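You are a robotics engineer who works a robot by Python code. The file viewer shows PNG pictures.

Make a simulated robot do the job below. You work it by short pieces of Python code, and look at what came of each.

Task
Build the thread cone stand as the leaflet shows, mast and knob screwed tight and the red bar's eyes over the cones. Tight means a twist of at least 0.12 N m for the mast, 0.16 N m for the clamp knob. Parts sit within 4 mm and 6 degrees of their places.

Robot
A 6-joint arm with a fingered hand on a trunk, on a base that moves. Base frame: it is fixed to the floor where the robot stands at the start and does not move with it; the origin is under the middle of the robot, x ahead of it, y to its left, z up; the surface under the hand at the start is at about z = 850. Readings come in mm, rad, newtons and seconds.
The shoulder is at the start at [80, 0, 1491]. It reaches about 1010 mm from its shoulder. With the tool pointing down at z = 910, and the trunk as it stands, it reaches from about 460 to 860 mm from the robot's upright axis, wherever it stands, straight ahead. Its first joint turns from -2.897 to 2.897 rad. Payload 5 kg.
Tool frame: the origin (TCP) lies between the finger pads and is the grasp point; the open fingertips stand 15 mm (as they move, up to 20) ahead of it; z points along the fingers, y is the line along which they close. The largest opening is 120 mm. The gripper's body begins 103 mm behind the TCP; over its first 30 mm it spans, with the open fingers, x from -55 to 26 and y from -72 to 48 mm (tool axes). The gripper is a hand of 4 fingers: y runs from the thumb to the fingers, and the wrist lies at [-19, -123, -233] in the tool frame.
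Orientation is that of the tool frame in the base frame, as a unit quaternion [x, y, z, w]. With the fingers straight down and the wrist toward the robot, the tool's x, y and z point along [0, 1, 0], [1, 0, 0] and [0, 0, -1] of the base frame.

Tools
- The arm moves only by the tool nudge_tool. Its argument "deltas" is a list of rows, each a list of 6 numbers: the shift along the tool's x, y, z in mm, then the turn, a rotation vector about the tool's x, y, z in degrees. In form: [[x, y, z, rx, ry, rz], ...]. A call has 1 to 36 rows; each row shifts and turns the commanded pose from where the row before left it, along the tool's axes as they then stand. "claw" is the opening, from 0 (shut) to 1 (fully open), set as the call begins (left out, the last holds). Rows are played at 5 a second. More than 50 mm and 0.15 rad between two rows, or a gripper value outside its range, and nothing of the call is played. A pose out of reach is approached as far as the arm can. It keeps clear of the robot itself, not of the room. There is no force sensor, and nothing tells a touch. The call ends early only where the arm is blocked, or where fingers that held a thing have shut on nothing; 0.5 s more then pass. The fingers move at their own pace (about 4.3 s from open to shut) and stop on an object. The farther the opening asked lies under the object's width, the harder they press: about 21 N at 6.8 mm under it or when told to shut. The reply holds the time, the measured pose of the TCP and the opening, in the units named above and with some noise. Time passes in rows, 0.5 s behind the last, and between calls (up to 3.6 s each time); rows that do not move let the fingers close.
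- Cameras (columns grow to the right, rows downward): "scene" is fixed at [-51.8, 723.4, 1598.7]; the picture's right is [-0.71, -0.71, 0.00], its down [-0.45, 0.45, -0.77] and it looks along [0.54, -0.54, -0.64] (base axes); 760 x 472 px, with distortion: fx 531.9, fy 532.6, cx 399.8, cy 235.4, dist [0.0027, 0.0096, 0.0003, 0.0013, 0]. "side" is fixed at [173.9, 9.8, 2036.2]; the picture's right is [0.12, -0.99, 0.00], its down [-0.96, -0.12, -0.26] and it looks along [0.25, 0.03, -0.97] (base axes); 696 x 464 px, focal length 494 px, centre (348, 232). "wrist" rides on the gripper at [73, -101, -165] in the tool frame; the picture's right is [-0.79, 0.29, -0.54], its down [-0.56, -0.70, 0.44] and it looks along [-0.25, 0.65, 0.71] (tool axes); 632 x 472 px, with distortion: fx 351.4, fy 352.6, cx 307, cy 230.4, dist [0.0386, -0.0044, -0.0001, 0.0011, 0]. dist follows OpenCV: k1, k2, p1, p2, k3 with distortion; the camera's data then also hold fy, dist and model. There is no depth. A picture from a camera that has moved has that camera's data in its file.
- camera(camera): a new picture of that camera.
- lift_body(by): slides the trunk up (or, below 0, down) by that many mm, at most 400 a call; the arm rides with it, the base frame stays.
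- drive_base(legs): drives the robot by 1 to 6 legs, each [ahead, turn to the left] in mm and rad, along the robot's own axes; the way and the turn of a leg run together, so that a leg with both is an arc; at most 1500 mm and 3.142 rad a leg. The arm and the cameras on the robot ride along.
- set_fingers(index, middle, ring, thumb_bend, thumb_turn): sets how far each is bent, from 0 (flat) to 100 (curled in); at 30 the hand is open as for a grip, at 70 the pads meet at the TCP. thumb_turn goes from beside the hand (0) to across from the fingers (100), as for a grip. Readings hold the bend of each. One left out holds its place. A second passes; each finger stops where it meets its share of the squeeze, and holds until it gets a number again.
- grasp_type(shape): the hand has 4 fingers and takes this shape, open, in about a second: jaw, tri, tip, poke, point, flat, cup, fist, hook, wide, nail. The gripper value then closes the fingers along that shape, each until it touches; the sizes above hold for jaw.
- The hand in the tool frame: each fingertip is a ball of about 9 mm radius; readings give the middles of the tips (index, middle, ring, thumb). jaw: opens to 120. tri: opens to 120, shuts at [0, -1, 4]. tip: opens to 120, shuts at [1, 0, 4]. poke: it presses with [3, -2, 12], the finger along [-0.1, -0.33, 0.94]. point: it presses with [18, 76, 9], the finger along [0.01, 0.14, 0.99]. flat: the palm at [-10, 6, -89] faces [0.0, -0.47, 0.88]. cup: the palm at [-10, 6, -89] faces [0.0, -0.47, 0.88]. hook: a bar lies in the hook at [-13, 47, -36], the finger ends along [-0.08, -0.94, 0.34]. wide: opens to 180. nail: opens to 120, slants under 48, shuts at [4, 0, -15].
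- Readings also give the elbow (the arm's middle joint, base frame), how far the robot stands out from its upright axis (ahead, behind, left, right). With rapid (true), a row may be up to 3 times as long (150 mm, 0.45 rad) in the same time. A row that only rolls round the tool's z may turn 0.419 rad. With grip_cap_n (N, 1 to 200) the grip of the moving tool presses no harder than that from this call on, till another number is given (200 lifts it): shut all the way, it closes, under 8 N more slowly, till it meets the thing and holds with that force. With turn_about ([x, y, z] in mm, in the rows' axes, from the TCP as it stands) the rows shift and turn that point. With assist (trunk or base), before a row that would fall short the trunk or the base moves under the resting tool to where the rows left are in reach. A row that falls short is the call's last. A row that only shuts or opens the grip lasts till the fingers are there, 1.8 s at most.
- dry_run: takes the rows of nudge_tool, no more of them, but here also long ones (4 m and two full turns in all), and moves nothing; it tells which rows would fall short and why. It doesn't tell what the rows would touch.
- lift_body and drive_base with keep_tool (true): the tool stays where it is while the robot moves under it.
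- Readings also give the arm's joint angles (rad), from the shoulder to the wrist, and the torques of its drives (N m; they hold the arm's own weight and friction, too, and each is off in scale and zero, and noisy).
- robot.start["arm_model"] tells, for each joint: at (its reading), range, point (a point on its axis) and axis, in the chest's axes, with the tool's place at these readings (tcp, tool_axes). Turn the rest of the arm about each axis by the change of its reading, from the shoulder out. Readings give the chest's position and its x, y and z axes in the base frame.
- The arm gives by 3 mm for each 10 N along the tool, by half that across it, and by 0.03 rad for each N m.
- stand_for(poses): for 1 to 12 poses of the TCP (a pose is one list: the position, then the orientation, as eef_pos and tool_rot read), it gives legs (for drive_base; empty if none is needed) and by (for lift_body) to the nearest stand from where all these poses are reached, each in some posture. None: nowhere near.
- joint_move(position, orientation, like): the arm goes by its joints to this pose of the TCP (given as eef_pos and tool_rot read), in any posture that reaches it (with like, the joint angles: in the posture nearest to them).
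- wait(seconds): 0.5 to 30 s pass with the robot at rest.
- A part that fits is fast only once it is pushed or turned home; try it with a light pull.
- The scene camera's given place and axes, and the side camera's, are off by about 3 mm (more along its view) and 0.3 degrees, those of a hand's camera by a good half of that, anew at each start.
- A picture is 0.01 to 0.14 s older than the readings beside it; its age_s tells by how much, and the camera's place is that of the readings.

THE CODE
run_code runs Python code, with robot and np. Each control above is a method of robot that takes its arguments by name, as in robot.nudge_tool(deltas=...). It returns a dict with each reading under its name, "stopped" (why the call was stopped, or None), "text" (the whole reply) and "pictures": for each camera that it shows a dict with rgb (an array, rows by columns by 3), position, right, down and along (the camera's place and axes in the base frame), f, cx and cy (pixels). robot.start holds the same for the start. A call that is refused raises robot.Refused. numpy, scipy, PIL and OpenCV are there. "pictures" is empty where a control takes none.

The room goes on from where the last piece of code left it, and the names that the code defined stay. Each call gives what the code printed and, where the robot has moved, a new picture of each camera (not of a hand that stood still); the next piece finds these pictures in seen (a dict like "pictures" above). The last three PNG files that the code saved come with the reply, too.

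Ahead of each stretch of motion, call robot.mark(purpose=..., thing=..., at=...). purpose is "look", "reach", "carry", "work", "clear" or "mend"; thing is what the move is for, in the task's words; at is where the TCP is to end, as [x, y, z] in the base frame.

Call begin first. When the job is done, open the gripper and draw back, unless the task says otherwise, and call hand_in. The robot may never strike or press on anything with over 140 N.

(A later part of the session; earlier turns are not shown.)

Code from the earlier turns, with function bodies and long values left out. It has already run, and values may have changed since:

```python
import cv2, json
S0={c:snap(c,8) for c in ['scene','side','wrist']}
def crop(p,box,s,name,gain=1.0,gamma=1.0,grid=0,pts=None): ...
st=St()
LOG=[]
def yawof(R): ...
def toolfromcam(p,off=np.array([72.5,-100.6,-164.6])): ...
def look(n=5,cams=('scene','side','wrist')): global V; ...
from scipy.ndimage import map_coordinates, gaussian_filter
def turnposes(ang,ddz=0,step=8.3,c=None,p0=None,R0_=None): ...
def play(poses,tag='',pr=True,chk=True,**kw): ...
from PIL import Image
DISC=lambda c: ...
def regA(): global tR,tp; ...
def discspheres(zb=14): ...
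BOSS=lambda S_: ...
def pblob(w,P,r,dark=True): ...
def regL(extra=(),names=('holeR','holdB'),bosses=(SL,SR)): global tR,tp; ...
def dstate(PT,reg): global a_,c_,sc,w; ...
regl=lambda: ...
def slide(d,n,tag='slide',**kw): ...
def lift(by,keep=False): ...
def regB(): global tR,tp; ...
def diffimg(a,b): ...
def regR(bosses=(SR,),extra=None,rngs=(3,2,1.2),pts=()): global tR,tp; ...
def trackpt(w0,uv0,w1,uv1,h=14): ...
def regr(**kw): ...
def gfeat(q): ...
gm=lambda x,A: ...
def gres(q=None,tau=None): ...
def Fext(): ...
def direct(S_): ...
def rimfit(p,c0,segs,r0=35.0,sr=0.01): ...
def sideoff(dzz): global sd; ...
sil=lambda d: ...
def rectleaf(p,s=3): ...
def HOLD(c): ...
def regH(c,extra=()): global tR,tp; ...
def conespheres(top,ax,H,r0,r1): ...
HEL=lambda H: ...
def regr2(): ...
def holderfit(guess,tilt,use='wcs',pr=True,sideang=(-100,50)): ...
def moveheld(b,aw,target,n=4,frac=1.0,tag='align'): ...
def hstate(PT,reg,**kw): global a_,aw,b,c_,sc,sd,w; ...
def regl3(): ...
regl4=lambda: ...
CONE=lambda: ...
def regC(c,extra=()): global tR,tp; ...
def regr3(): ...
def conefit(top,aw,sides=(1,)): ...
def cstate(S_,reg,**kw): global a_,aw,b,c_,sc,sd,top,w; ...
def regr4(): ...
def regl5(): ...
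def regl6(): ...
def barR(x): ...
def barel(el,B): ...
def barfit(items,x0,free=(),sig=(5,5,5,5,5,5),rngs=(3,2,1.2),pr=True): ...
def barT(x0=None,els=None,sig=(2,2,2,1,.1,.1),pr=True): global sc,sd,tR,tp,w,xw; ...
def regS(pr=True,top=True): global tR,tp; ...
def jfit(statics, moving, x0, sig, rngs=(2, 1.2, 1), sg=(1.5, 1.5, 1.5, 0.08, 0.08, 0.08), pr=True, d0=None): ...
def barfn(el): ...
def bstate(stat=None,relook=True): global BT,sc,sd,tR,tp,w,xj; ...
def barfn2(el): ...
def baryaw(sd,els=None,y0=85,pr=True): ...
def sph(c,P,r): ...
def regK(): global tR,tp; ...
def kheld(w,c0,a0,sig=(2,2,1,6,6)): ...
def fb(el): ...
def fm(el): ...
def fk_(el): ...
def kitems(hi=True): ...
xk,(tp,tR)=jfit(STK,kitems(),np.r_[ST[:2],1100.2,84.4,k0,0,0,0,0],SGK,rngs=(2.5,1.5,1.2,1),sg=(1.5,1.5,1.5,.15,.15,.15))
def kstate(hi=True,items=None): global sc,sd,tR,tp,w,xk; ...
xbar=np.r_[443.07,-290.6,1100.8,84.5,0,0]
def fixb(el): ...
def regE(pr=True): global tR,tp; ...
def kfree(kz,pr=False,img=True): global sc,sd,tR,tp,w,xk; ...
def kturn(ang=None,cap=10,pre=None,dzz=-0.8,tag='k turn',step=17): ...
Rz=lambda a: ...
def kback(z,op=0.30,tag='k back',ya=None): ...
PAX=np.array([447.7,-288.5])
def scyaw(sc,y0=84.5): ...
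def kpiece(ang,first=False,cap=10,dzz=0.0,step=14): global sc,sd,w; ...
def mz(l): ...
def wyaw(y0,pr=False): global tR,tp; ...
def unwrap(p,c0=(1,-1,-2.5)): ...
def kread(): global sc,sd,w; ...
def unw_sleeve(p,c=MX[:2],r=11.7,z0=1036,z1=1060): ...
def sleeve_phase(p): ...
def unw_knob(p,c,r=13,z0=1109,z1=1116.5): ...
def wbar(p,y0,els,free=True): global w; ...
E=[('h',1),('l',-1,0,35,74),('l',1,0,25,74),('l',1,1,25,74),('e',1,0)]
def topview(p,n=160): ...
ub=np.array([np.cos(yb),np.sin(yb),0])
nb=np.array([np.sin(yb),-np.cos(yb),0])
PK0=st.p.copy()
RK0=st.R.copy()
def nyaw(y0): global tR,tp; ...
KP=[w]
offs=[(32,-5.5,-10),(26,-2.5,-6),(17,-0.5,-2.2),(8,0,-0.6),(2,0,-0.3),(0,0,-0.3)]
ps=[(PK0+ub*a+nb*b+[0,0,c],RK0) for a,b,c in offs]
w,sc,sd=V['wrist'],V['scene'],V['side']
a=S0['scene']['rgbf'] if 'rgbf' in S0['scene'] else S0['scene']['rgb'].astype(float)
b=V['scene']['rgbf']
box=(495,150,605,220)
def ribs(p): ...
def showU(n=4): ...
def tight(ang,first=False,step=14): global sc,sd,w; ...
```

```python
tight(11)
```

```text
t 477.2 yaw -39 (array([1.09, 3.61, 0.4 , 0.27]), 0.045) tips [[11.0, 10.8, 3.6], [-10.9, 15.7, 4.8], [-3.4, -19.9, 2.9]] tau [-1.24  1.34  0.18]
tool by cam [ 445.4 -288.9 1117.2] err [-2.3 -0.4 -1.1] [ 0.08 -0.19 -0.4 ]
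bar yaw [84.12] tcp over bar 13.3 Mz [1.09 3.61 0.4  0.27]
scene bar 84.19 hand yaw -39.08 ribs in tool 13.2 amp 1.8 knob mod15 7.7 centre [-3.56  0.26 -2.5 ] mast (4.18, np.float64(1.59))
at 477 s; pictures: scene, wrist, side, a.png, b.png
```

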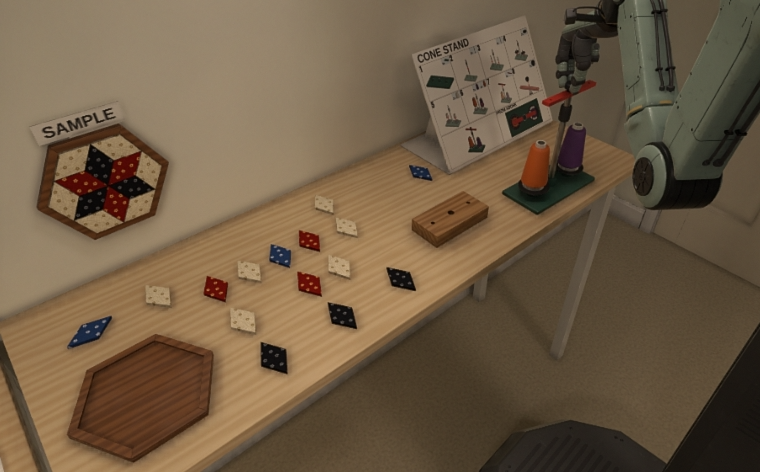

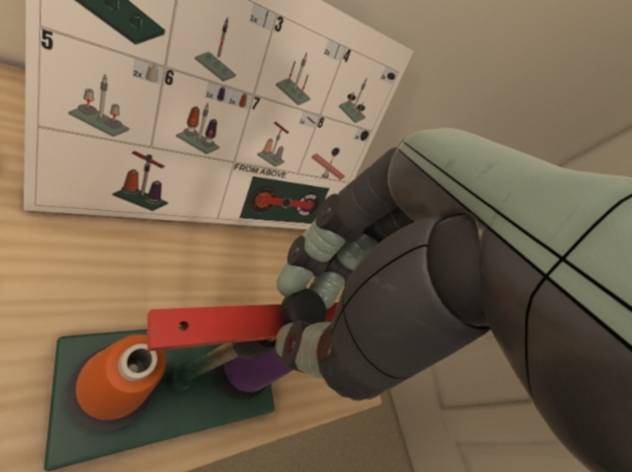

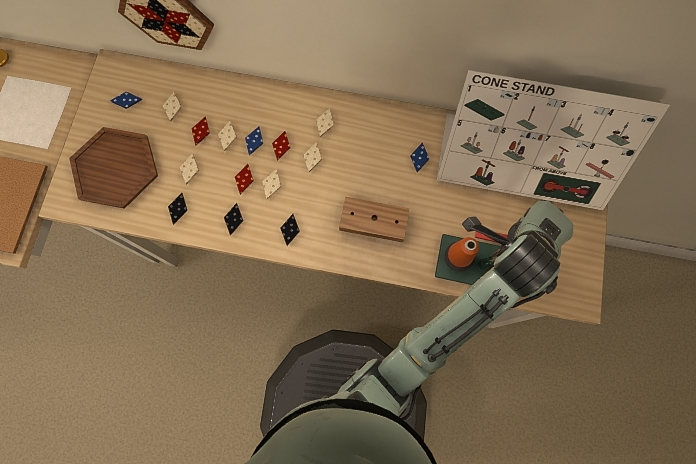

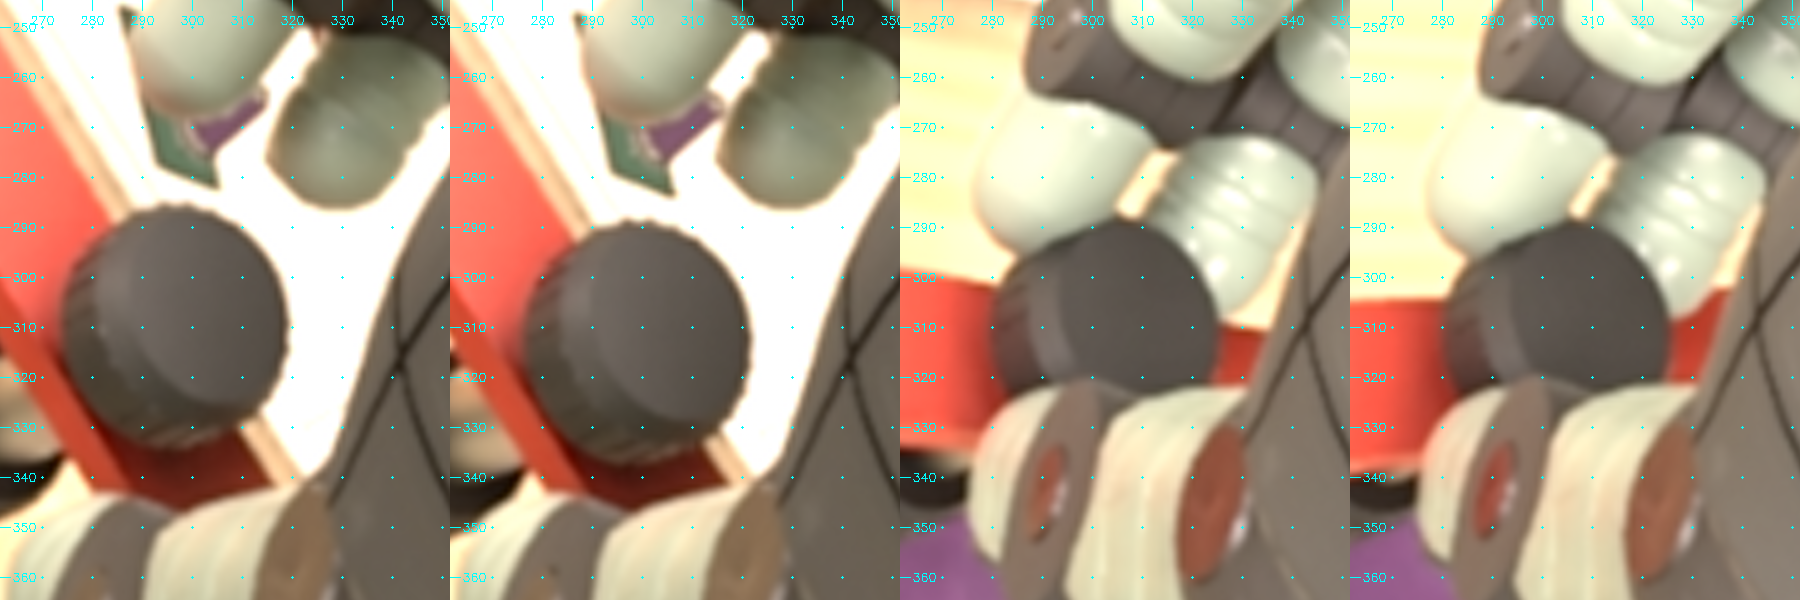

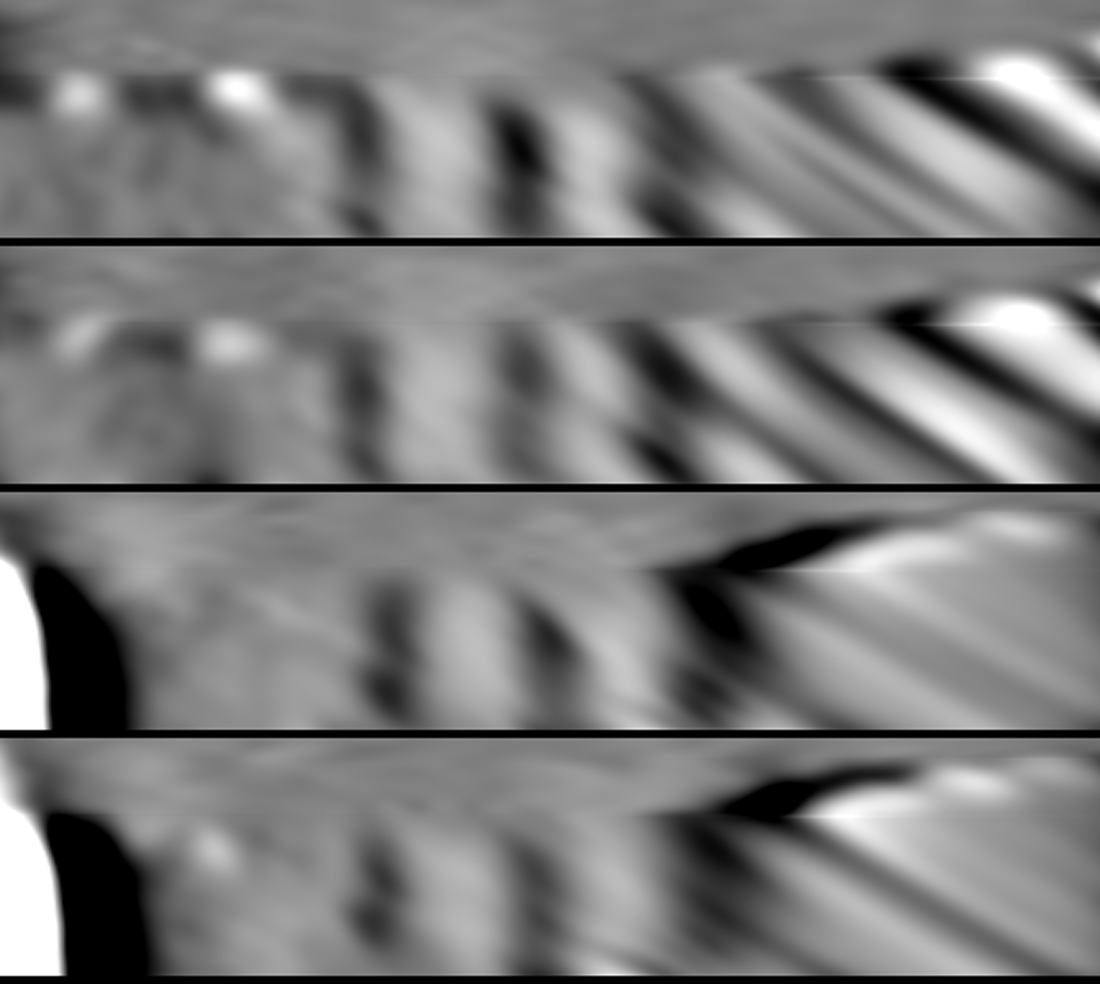

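```python
tight(13)
```

```text
t 478.2 yaw -52 (array([ 4.27,  2.69, -1.5 ,  0.19]), 0.045) tips [[10.9, 7.6, 3.5], [-10.7, 15.6, 4.0], [5.1, -17.7, 3.0]] tau [-2.1   0.72  0.04]
tool by cam [ 446.2 -287.3 1116.5] err [-1.5  1.2 -1.8] [-0.12  0.01 -0.19]
bar yaw [84.18] tcp over bar 11.3 Mz [ 4.27  2.69 -1.5   0.19]
scene bar 84.76 hand yaw -51.72 ribs in tool 6.3 amp 5.6 knob mod15 1.9 centre [-4.93 -0.35 -2.5 ] mast (10.69, np.float64(0.02))
at 478 s; pictures: scene, wrist, side, a.png, b.png
```

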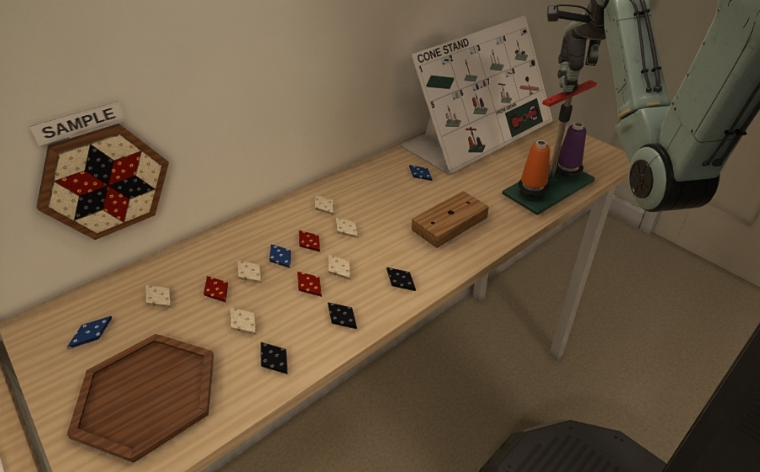

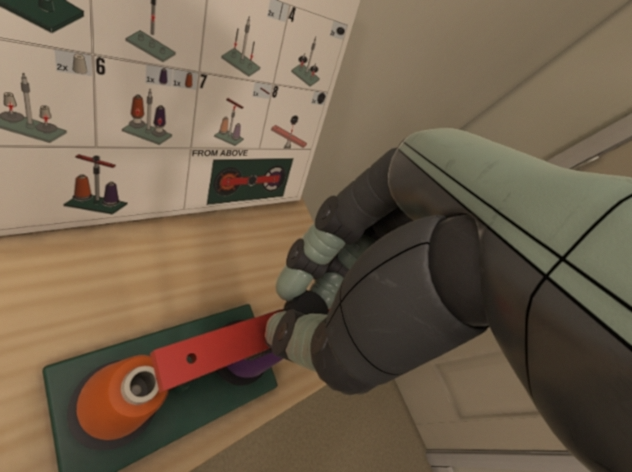

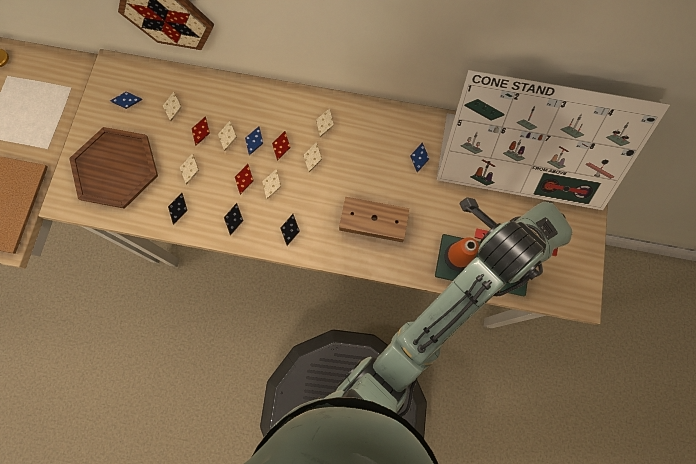

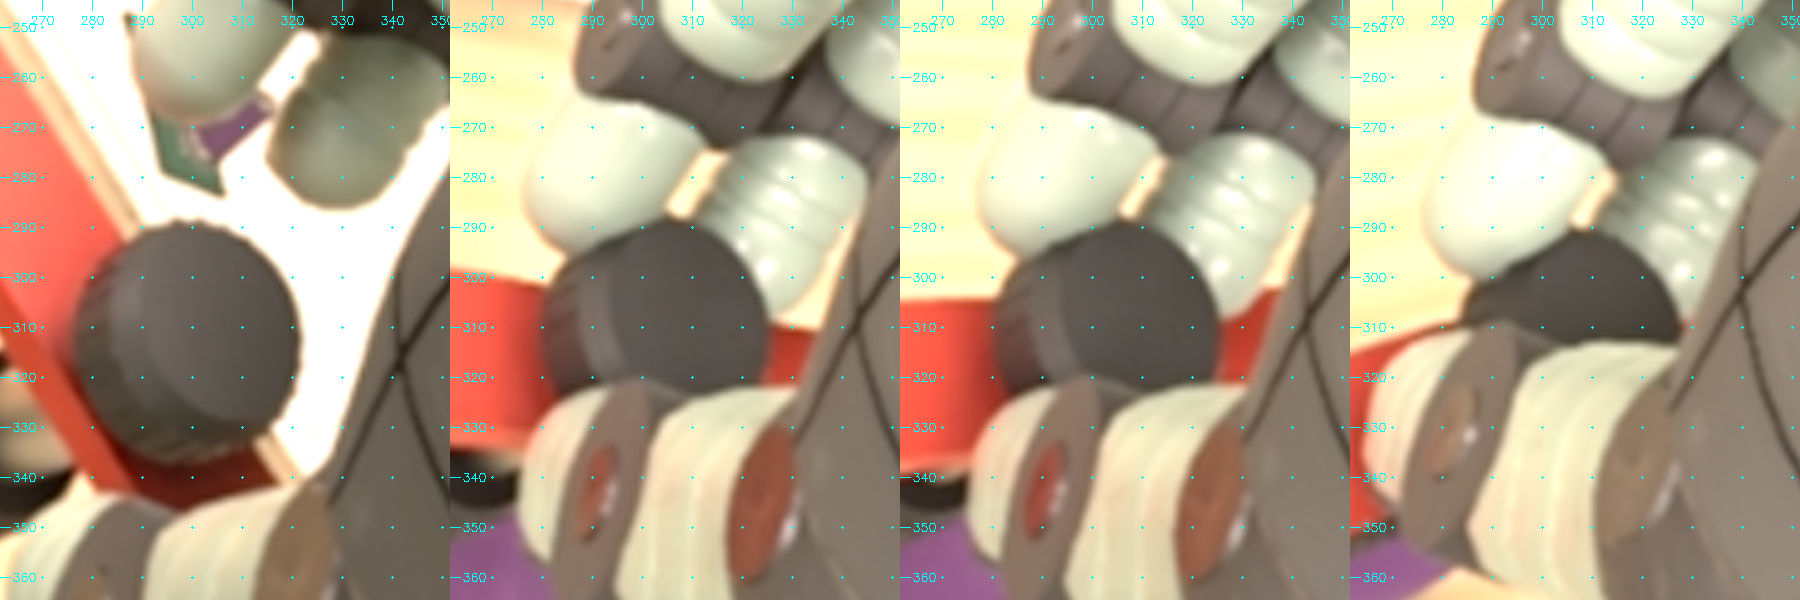

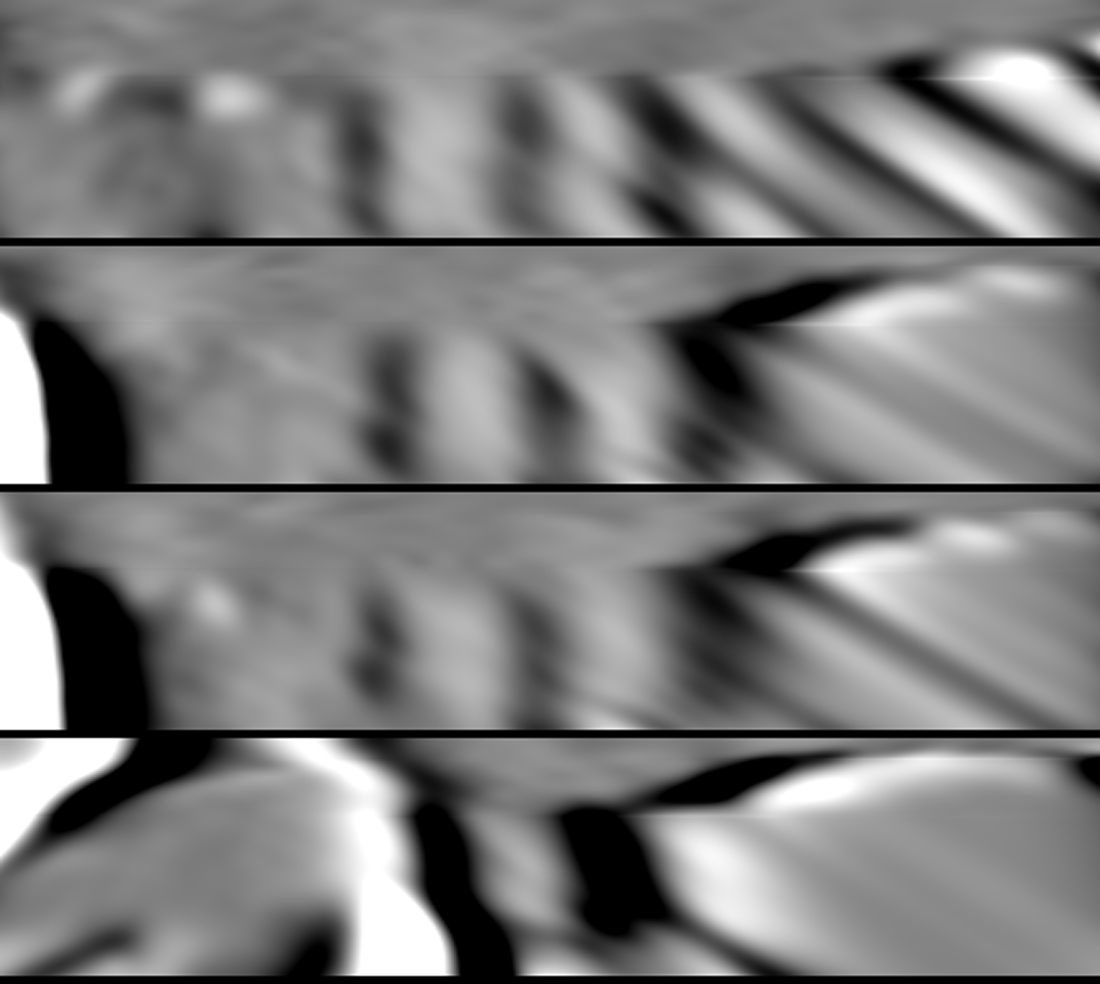

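```python
robot.mark(purpose='work',thing='clamp knob (fresh grip to finish tightening)',at=[float(PAX[0]),float(PAX[1]),1118.4])
kback(1118.4,op=0.30,ya=26)
print(st.r['clock'],mz(LOG[-1]),st.r['fingertips'])
look(30); w,sc,sd=V['wrist'],V['scene'],V['side']; KP.append(w)
xbar[3]=wyaw(scyaw(sc,84)); print('knob',(yawof(tR)-ribs(w)[0])%15,ribs(w),'mast',sleeve_phase(w))
print(wbar(w,xbar[3],E+[('h',-1),('l',1,0,-74,-45),('l',1,1,-74,-45)]).round(2))
kfree(18.3,img=False)
```

```text
481.0 (array([-0.55, -0.08,  0.83,  0.04]), 0.043) [[11.5, 27.9, 4.0], [-11.5, 26.7, 5.1], [-32.8, -7.8, -66.4], [-0.1, -28.2, 3.6]]
tool by cam [ 443.8 -290.4 1116.8] err [-3.9 -1.9 -1.6] [-0.06  0.15 -0.27]
bar yaw [84.06] tcp over bar 16.0 Mz [-0.55 -0.08  0.83  0.04]
knob 3.920305137647336 (6.934979454772353, 2.4393320618051453) mast (3.54, np.float64(3.57))
[ 442.66 -290.55   83.89]
tool by cam [ 443.8 -290.4 1116.8] err [-3.9 -1.9 -1.6] [-0.06  0.15 -0.27]
bar yaw 83.84 knob-mast [-0.57  0.05 18.43] knob in tool [ 0.28 -0.83 -2.77] tool-cmd [-3.43 -1.68 -1.97] tcp over bar 15.7
at 481 s; pictures: scene, wrist, side
```

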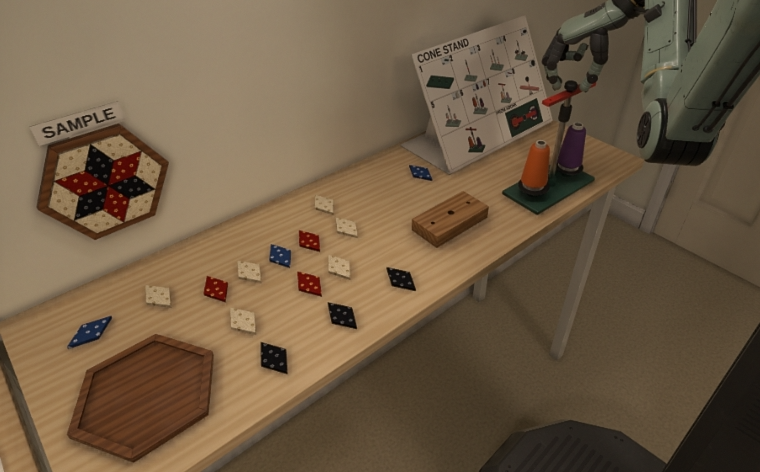

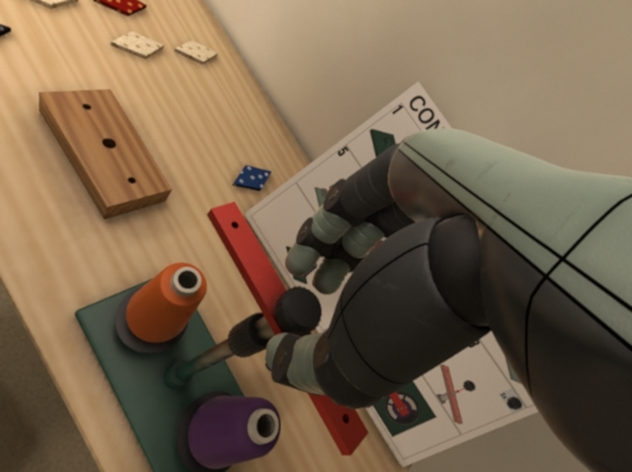

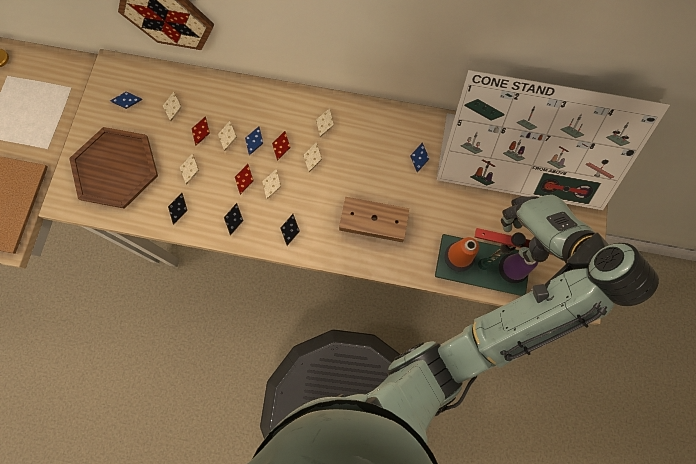

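```python
def tight(ang,first=False,step=14,sh=0):
    global w,sc,sd
    ps=turnposes(-ang,0,step,st.p*np.array([1,1,0]))
    ps=[(p+st.R[:,0]*sh,R) for p,R in ps]
    play(([(st.p,st.R)] if first else [])+ps,'k tight',pr=False,**(dict(claw=0,grip_cap_n=200) if first else {}))
    print('t',st.r['clock'],'yaw %.0f'%yawof(st.R),mz(LOG[-1]),'tips',[st.r['fingertips'][i] for i in (0,1,3)],'tau',st.tau[-3:])
    look(30); w,sc,sd=V['wrist'],V['scene'],V['side']; KP.append(w)
    y_=scyaw(sc,scyaw(sc,xbar[3])); xbar[3]=wyaw(xbar[3]-.5); rb=ribs(w)
    print('scene bar %.2f'%y_,'hand yaw %.2f'%yawof(tR),'ribs in tool %.1f amp %.1f'%rb,'knob mod15 %.1f'%((yawof(tR)-rb[0])%15),'centre',w['kc'].round(2),'mast',sleeve_phase(w))
    Image.fromarray(np.hstack([crop(p,(262,245,352,365),5,None,2.5,.8,10) for p in KP[-4:]])).save('a.png'); showU()
robot.mark(purpose='work',thing='clamp knob (screw tight)',at=[float(v) for v in st.p])
tight(14,first=True,sh=-1.2)
```

```text
t 483.3 yaw 12 (array([-2.46,  2.22, -2.07,  0.  ]), 0.043) tips [[12.5, 11.8, 4.3], [-10.9, 15.0, 5.3], [-3.1, -20.2, 2.7]] tau [1.47 1.55 0.05]
tool by cam [ 443.3 -290.2 1115.7] err [-4.9 -0.7 -2.7] [ 0.29  0.02 -0.24]
bar yaw [83.69] tcp over bar 14.9 Mz [-2.46  2.22 -2.07  0.  ]
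scene bar 83.56 hand yaw 11.81 ribs in tool 9.2 amp 1.8 knob mod15 2.6 centre [-1.62 -0.04 -2.5 ] mast (3.85, np.float64(2.78))
at 483 s; pictures: scene, wrist, side, a.png, b.png
```

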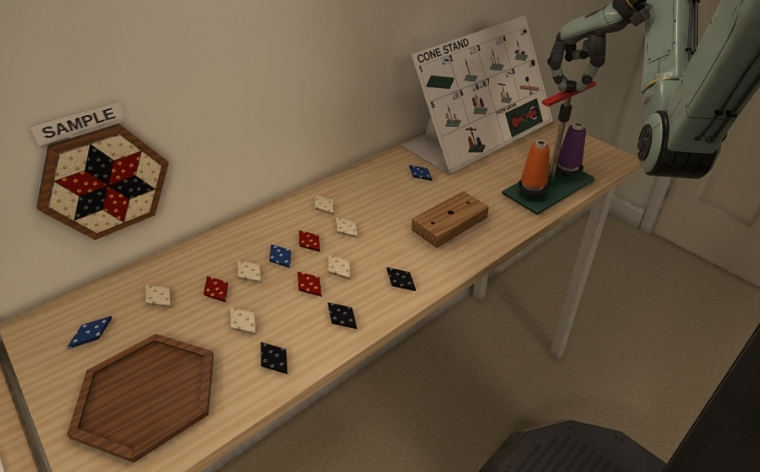

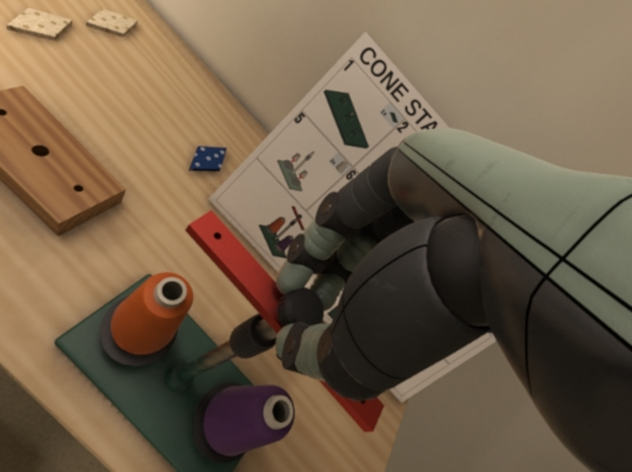

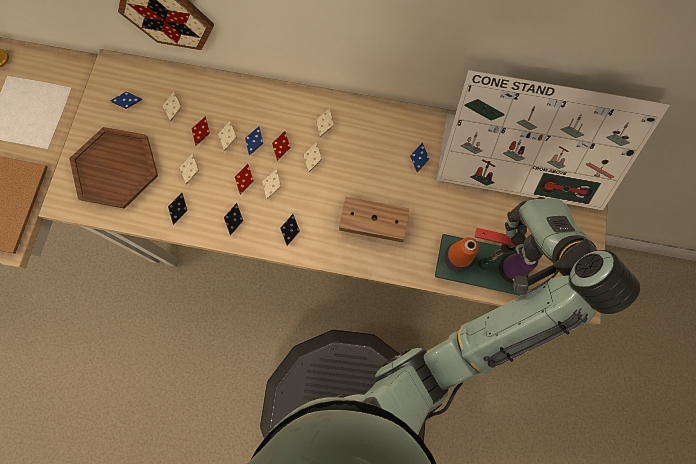

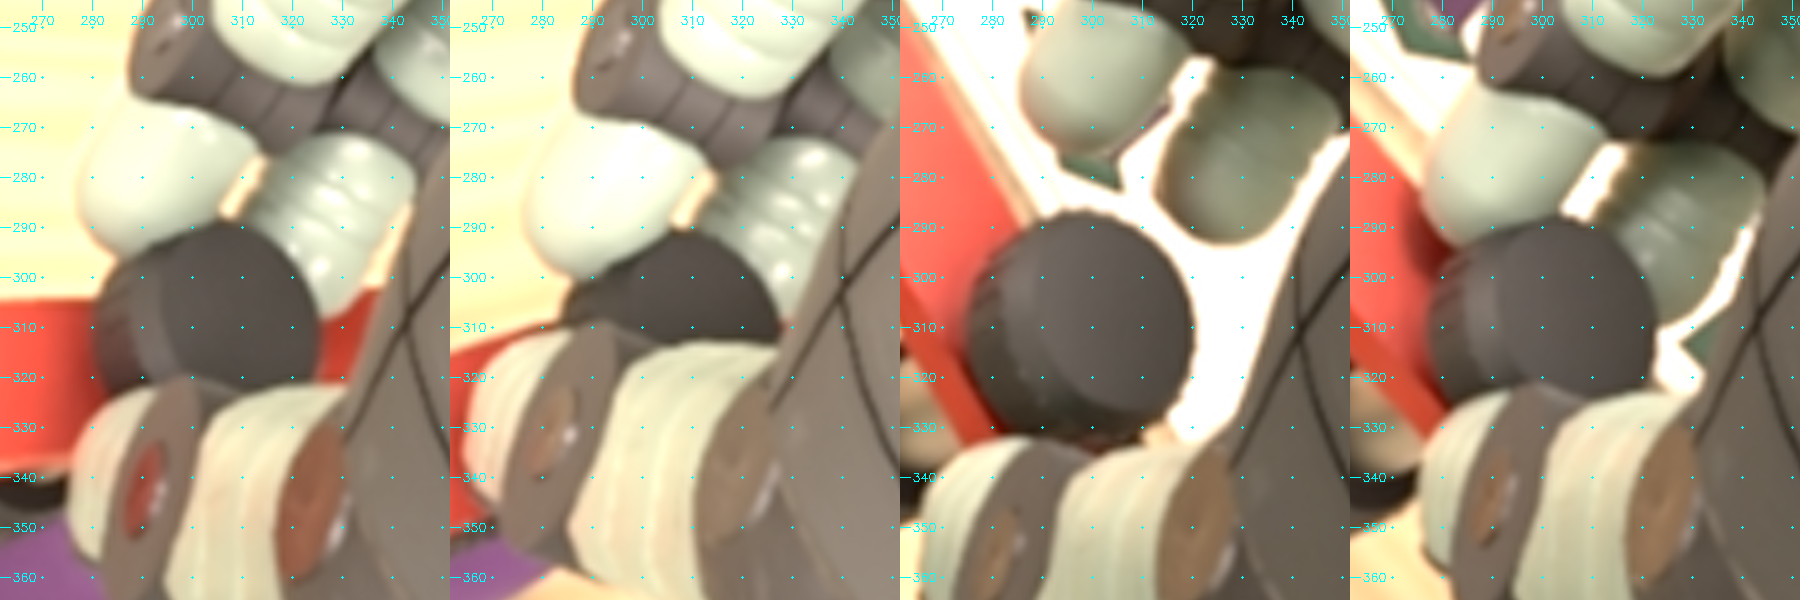

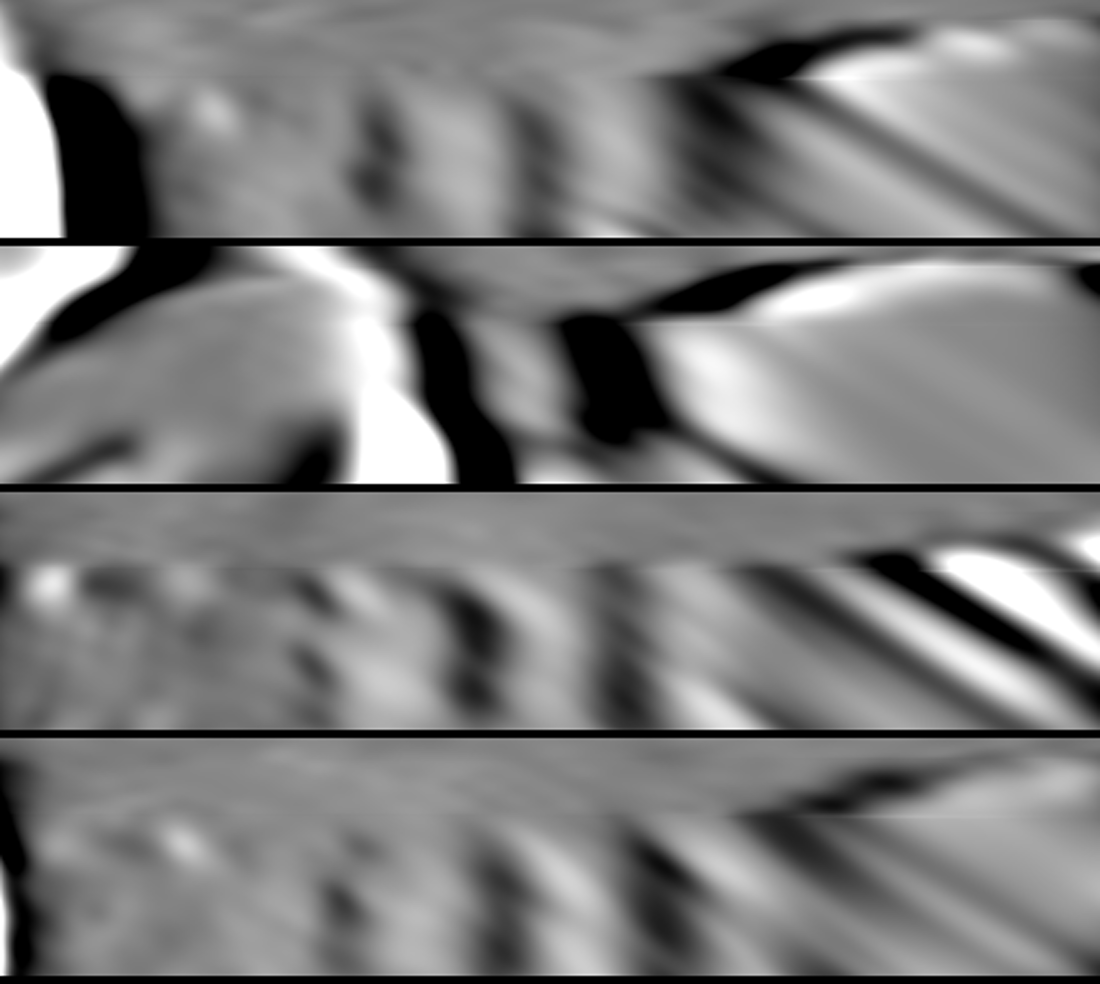

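```python
tight(11,sh=-0.8)
```

```text
t 484.1 yaw 1 (array([-1.86,  5.57, -0.26,  0.22]), 0.044) tips [[12.1, 11.0, 4.0], [-10.9, 15.0, 5.3], [-4.3, -20.2, 3.0]] tau [-0.06  1.98  0.08]
tool by cam [ 444.5 -287.9 1115.4] err [-3.9  2.4 -3. ] [ 0.23 -0.08 -0.15]
bar yaw [83.03] tcp over bar 14.0 Mz [-1.86  5.57 -0.26  0.22]
scene bar 82.80 hand yaw 0.90 ribs in tool 1.0 amp 1.9 knob mod15 14.9 centre [-2.92  0.32 -2.5 ] mast (4.02, np.float64(2.58))
at 484 s; pictures: scene, wrist, side, a.png, b.png
```

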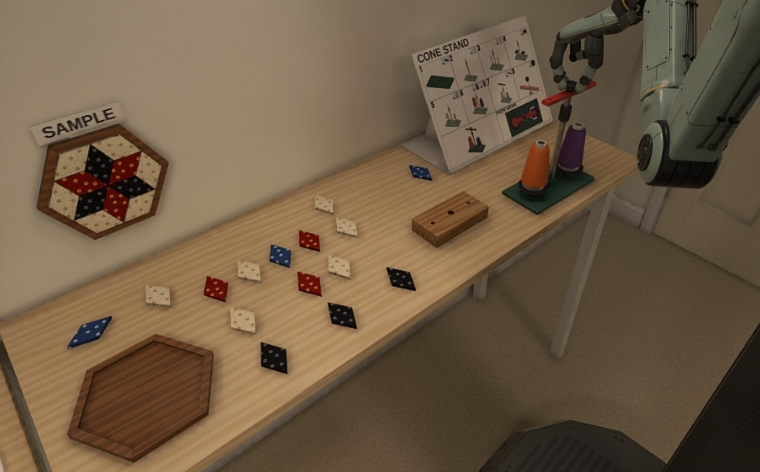

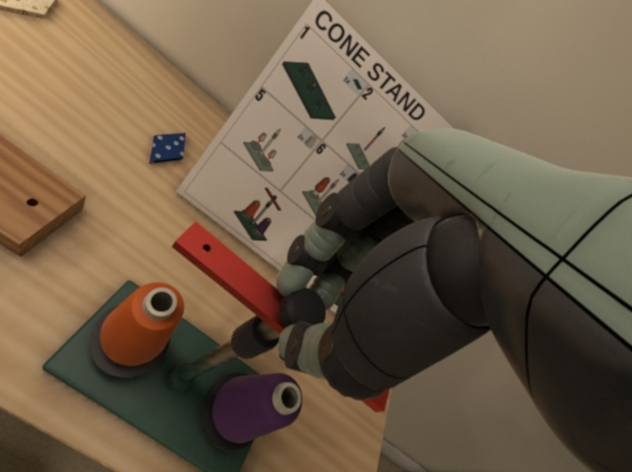

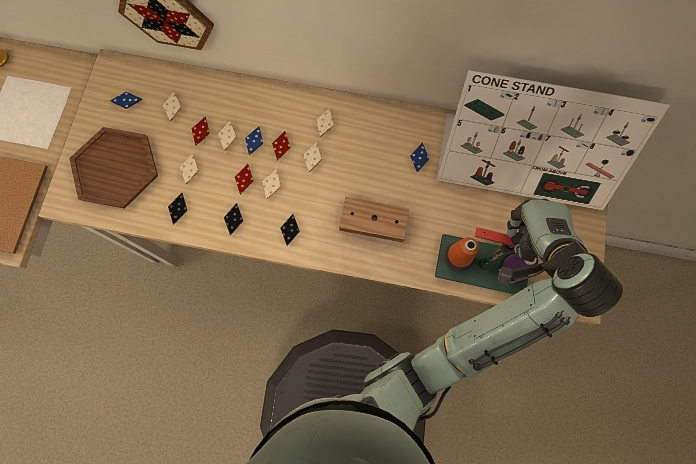

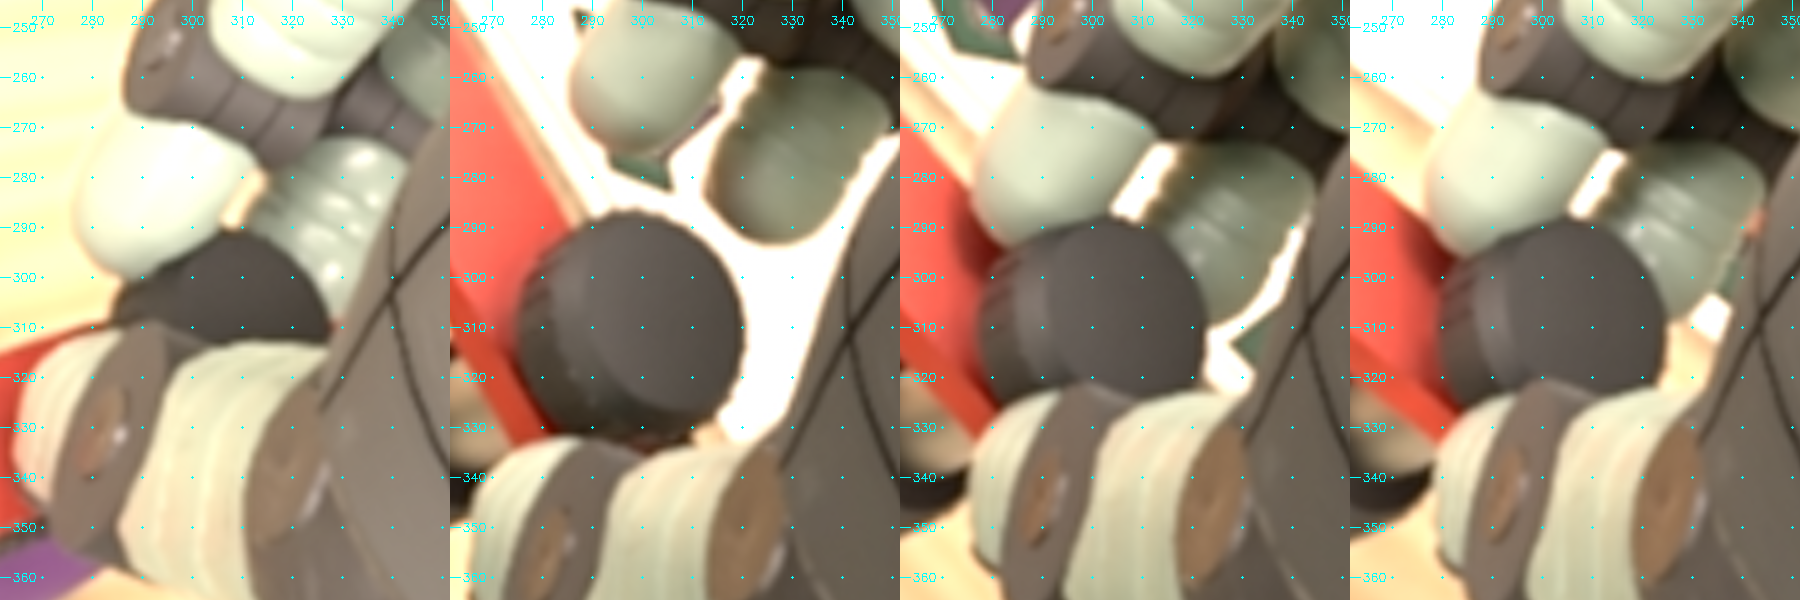

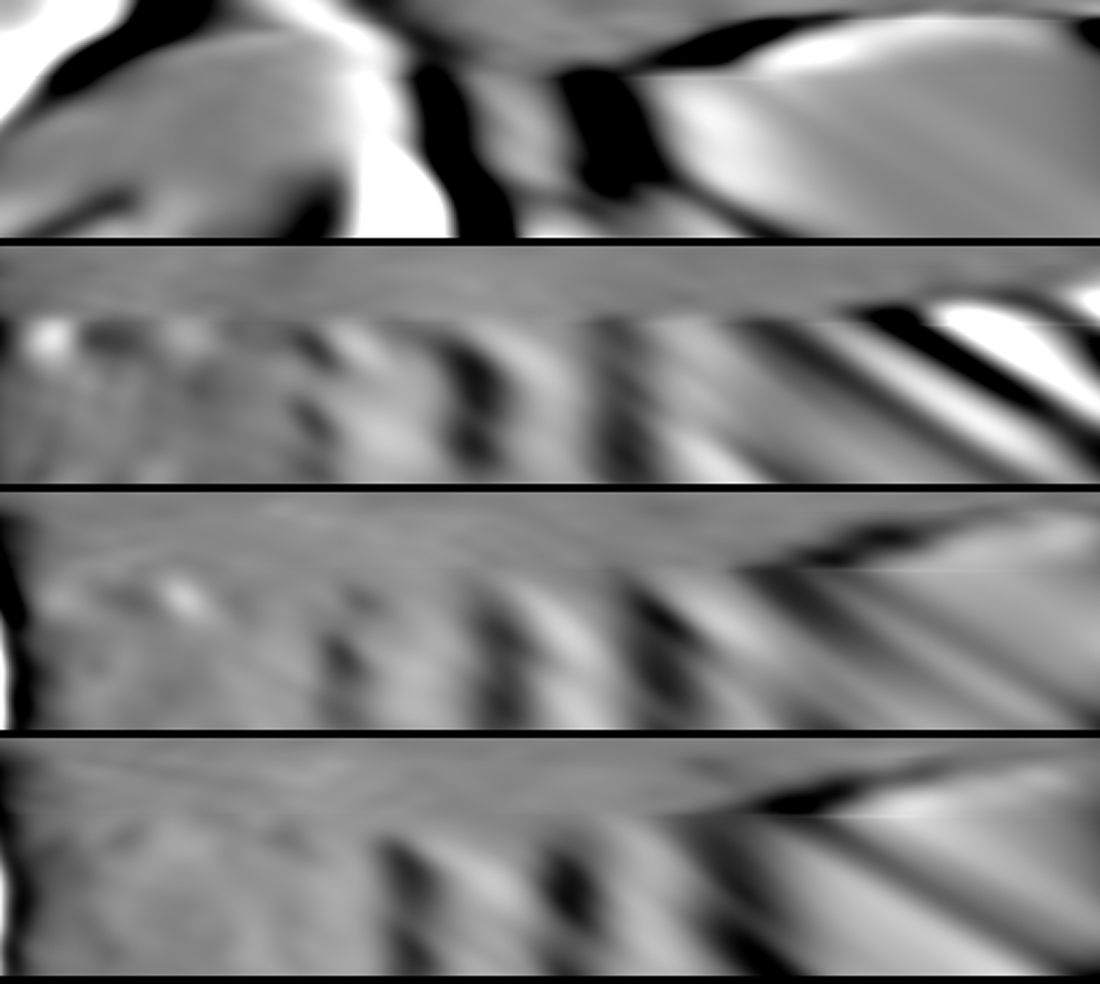

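```python
a=S0['scene']['rgbf'] if 'rgbf' in S0['scene'] else S0['scene']['rgb'].astype(float); b=V['scene']['rgbf']
# plate edge check before going on
def edge_shift(a,b,p0,p1):
    P=np.linspace(p0,p1,40); t=(np.array(p1)-p0)/np.linalg.norm(np.array(p1)-p0); n=np.array([-t[1],t[0]]); s=np.arange(-3,3.01,.1); out=[]
    for im in (a,b):
        pr=np.array([map_coordinates(im[...,0].astype(float),[(P+n*k)[:,1],(P+n*k)[:,0]],order=1).mean() for k in s]); g=np.gradient(pr)**2; out.append((g*s).sum()/g.sum())
    return round(out[1]-out[0],3)
es=[edge_shift(a,b,(506.,195.),(533.,211.)),edge_shift(a,b,(542.,211.),(590.,183.))]; print(es)
assert max(map(abs,es))<0.3
tight(11,sh=-0.6)
```

```text
[np.float64(0.009), np.float64(0.118)]
t 485.0 yaw -10 (array([ 0.58,  8.09, -1.59,  0.27]), 0.044) tips [[11.0, 11.3, 4.0], [-12.3, 14.8, 4.9], [-3.4, -18.9, 2.8]] tau [-1.01  2.25  0.  ]
tool by cam [ 443.6 -289.1 1116. ] err [-4.8  1.8 -2.4] [ 0.41 -0.3   0.42]
bar yaw [82.34] tcp over bar 13.8 Mz [ 0.58  8.09 -1.59  0.27]
scene bar 81.71 hand yaw -9.32 ribs in tool 0.8 amp 1.8 knob mod15 4.8 centre [-2.57  0.79 -2.5 ] mast (3.34, np.float64(2.63))
at 485 s; pictures: scene, wrist, side, a.png, b.png
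```

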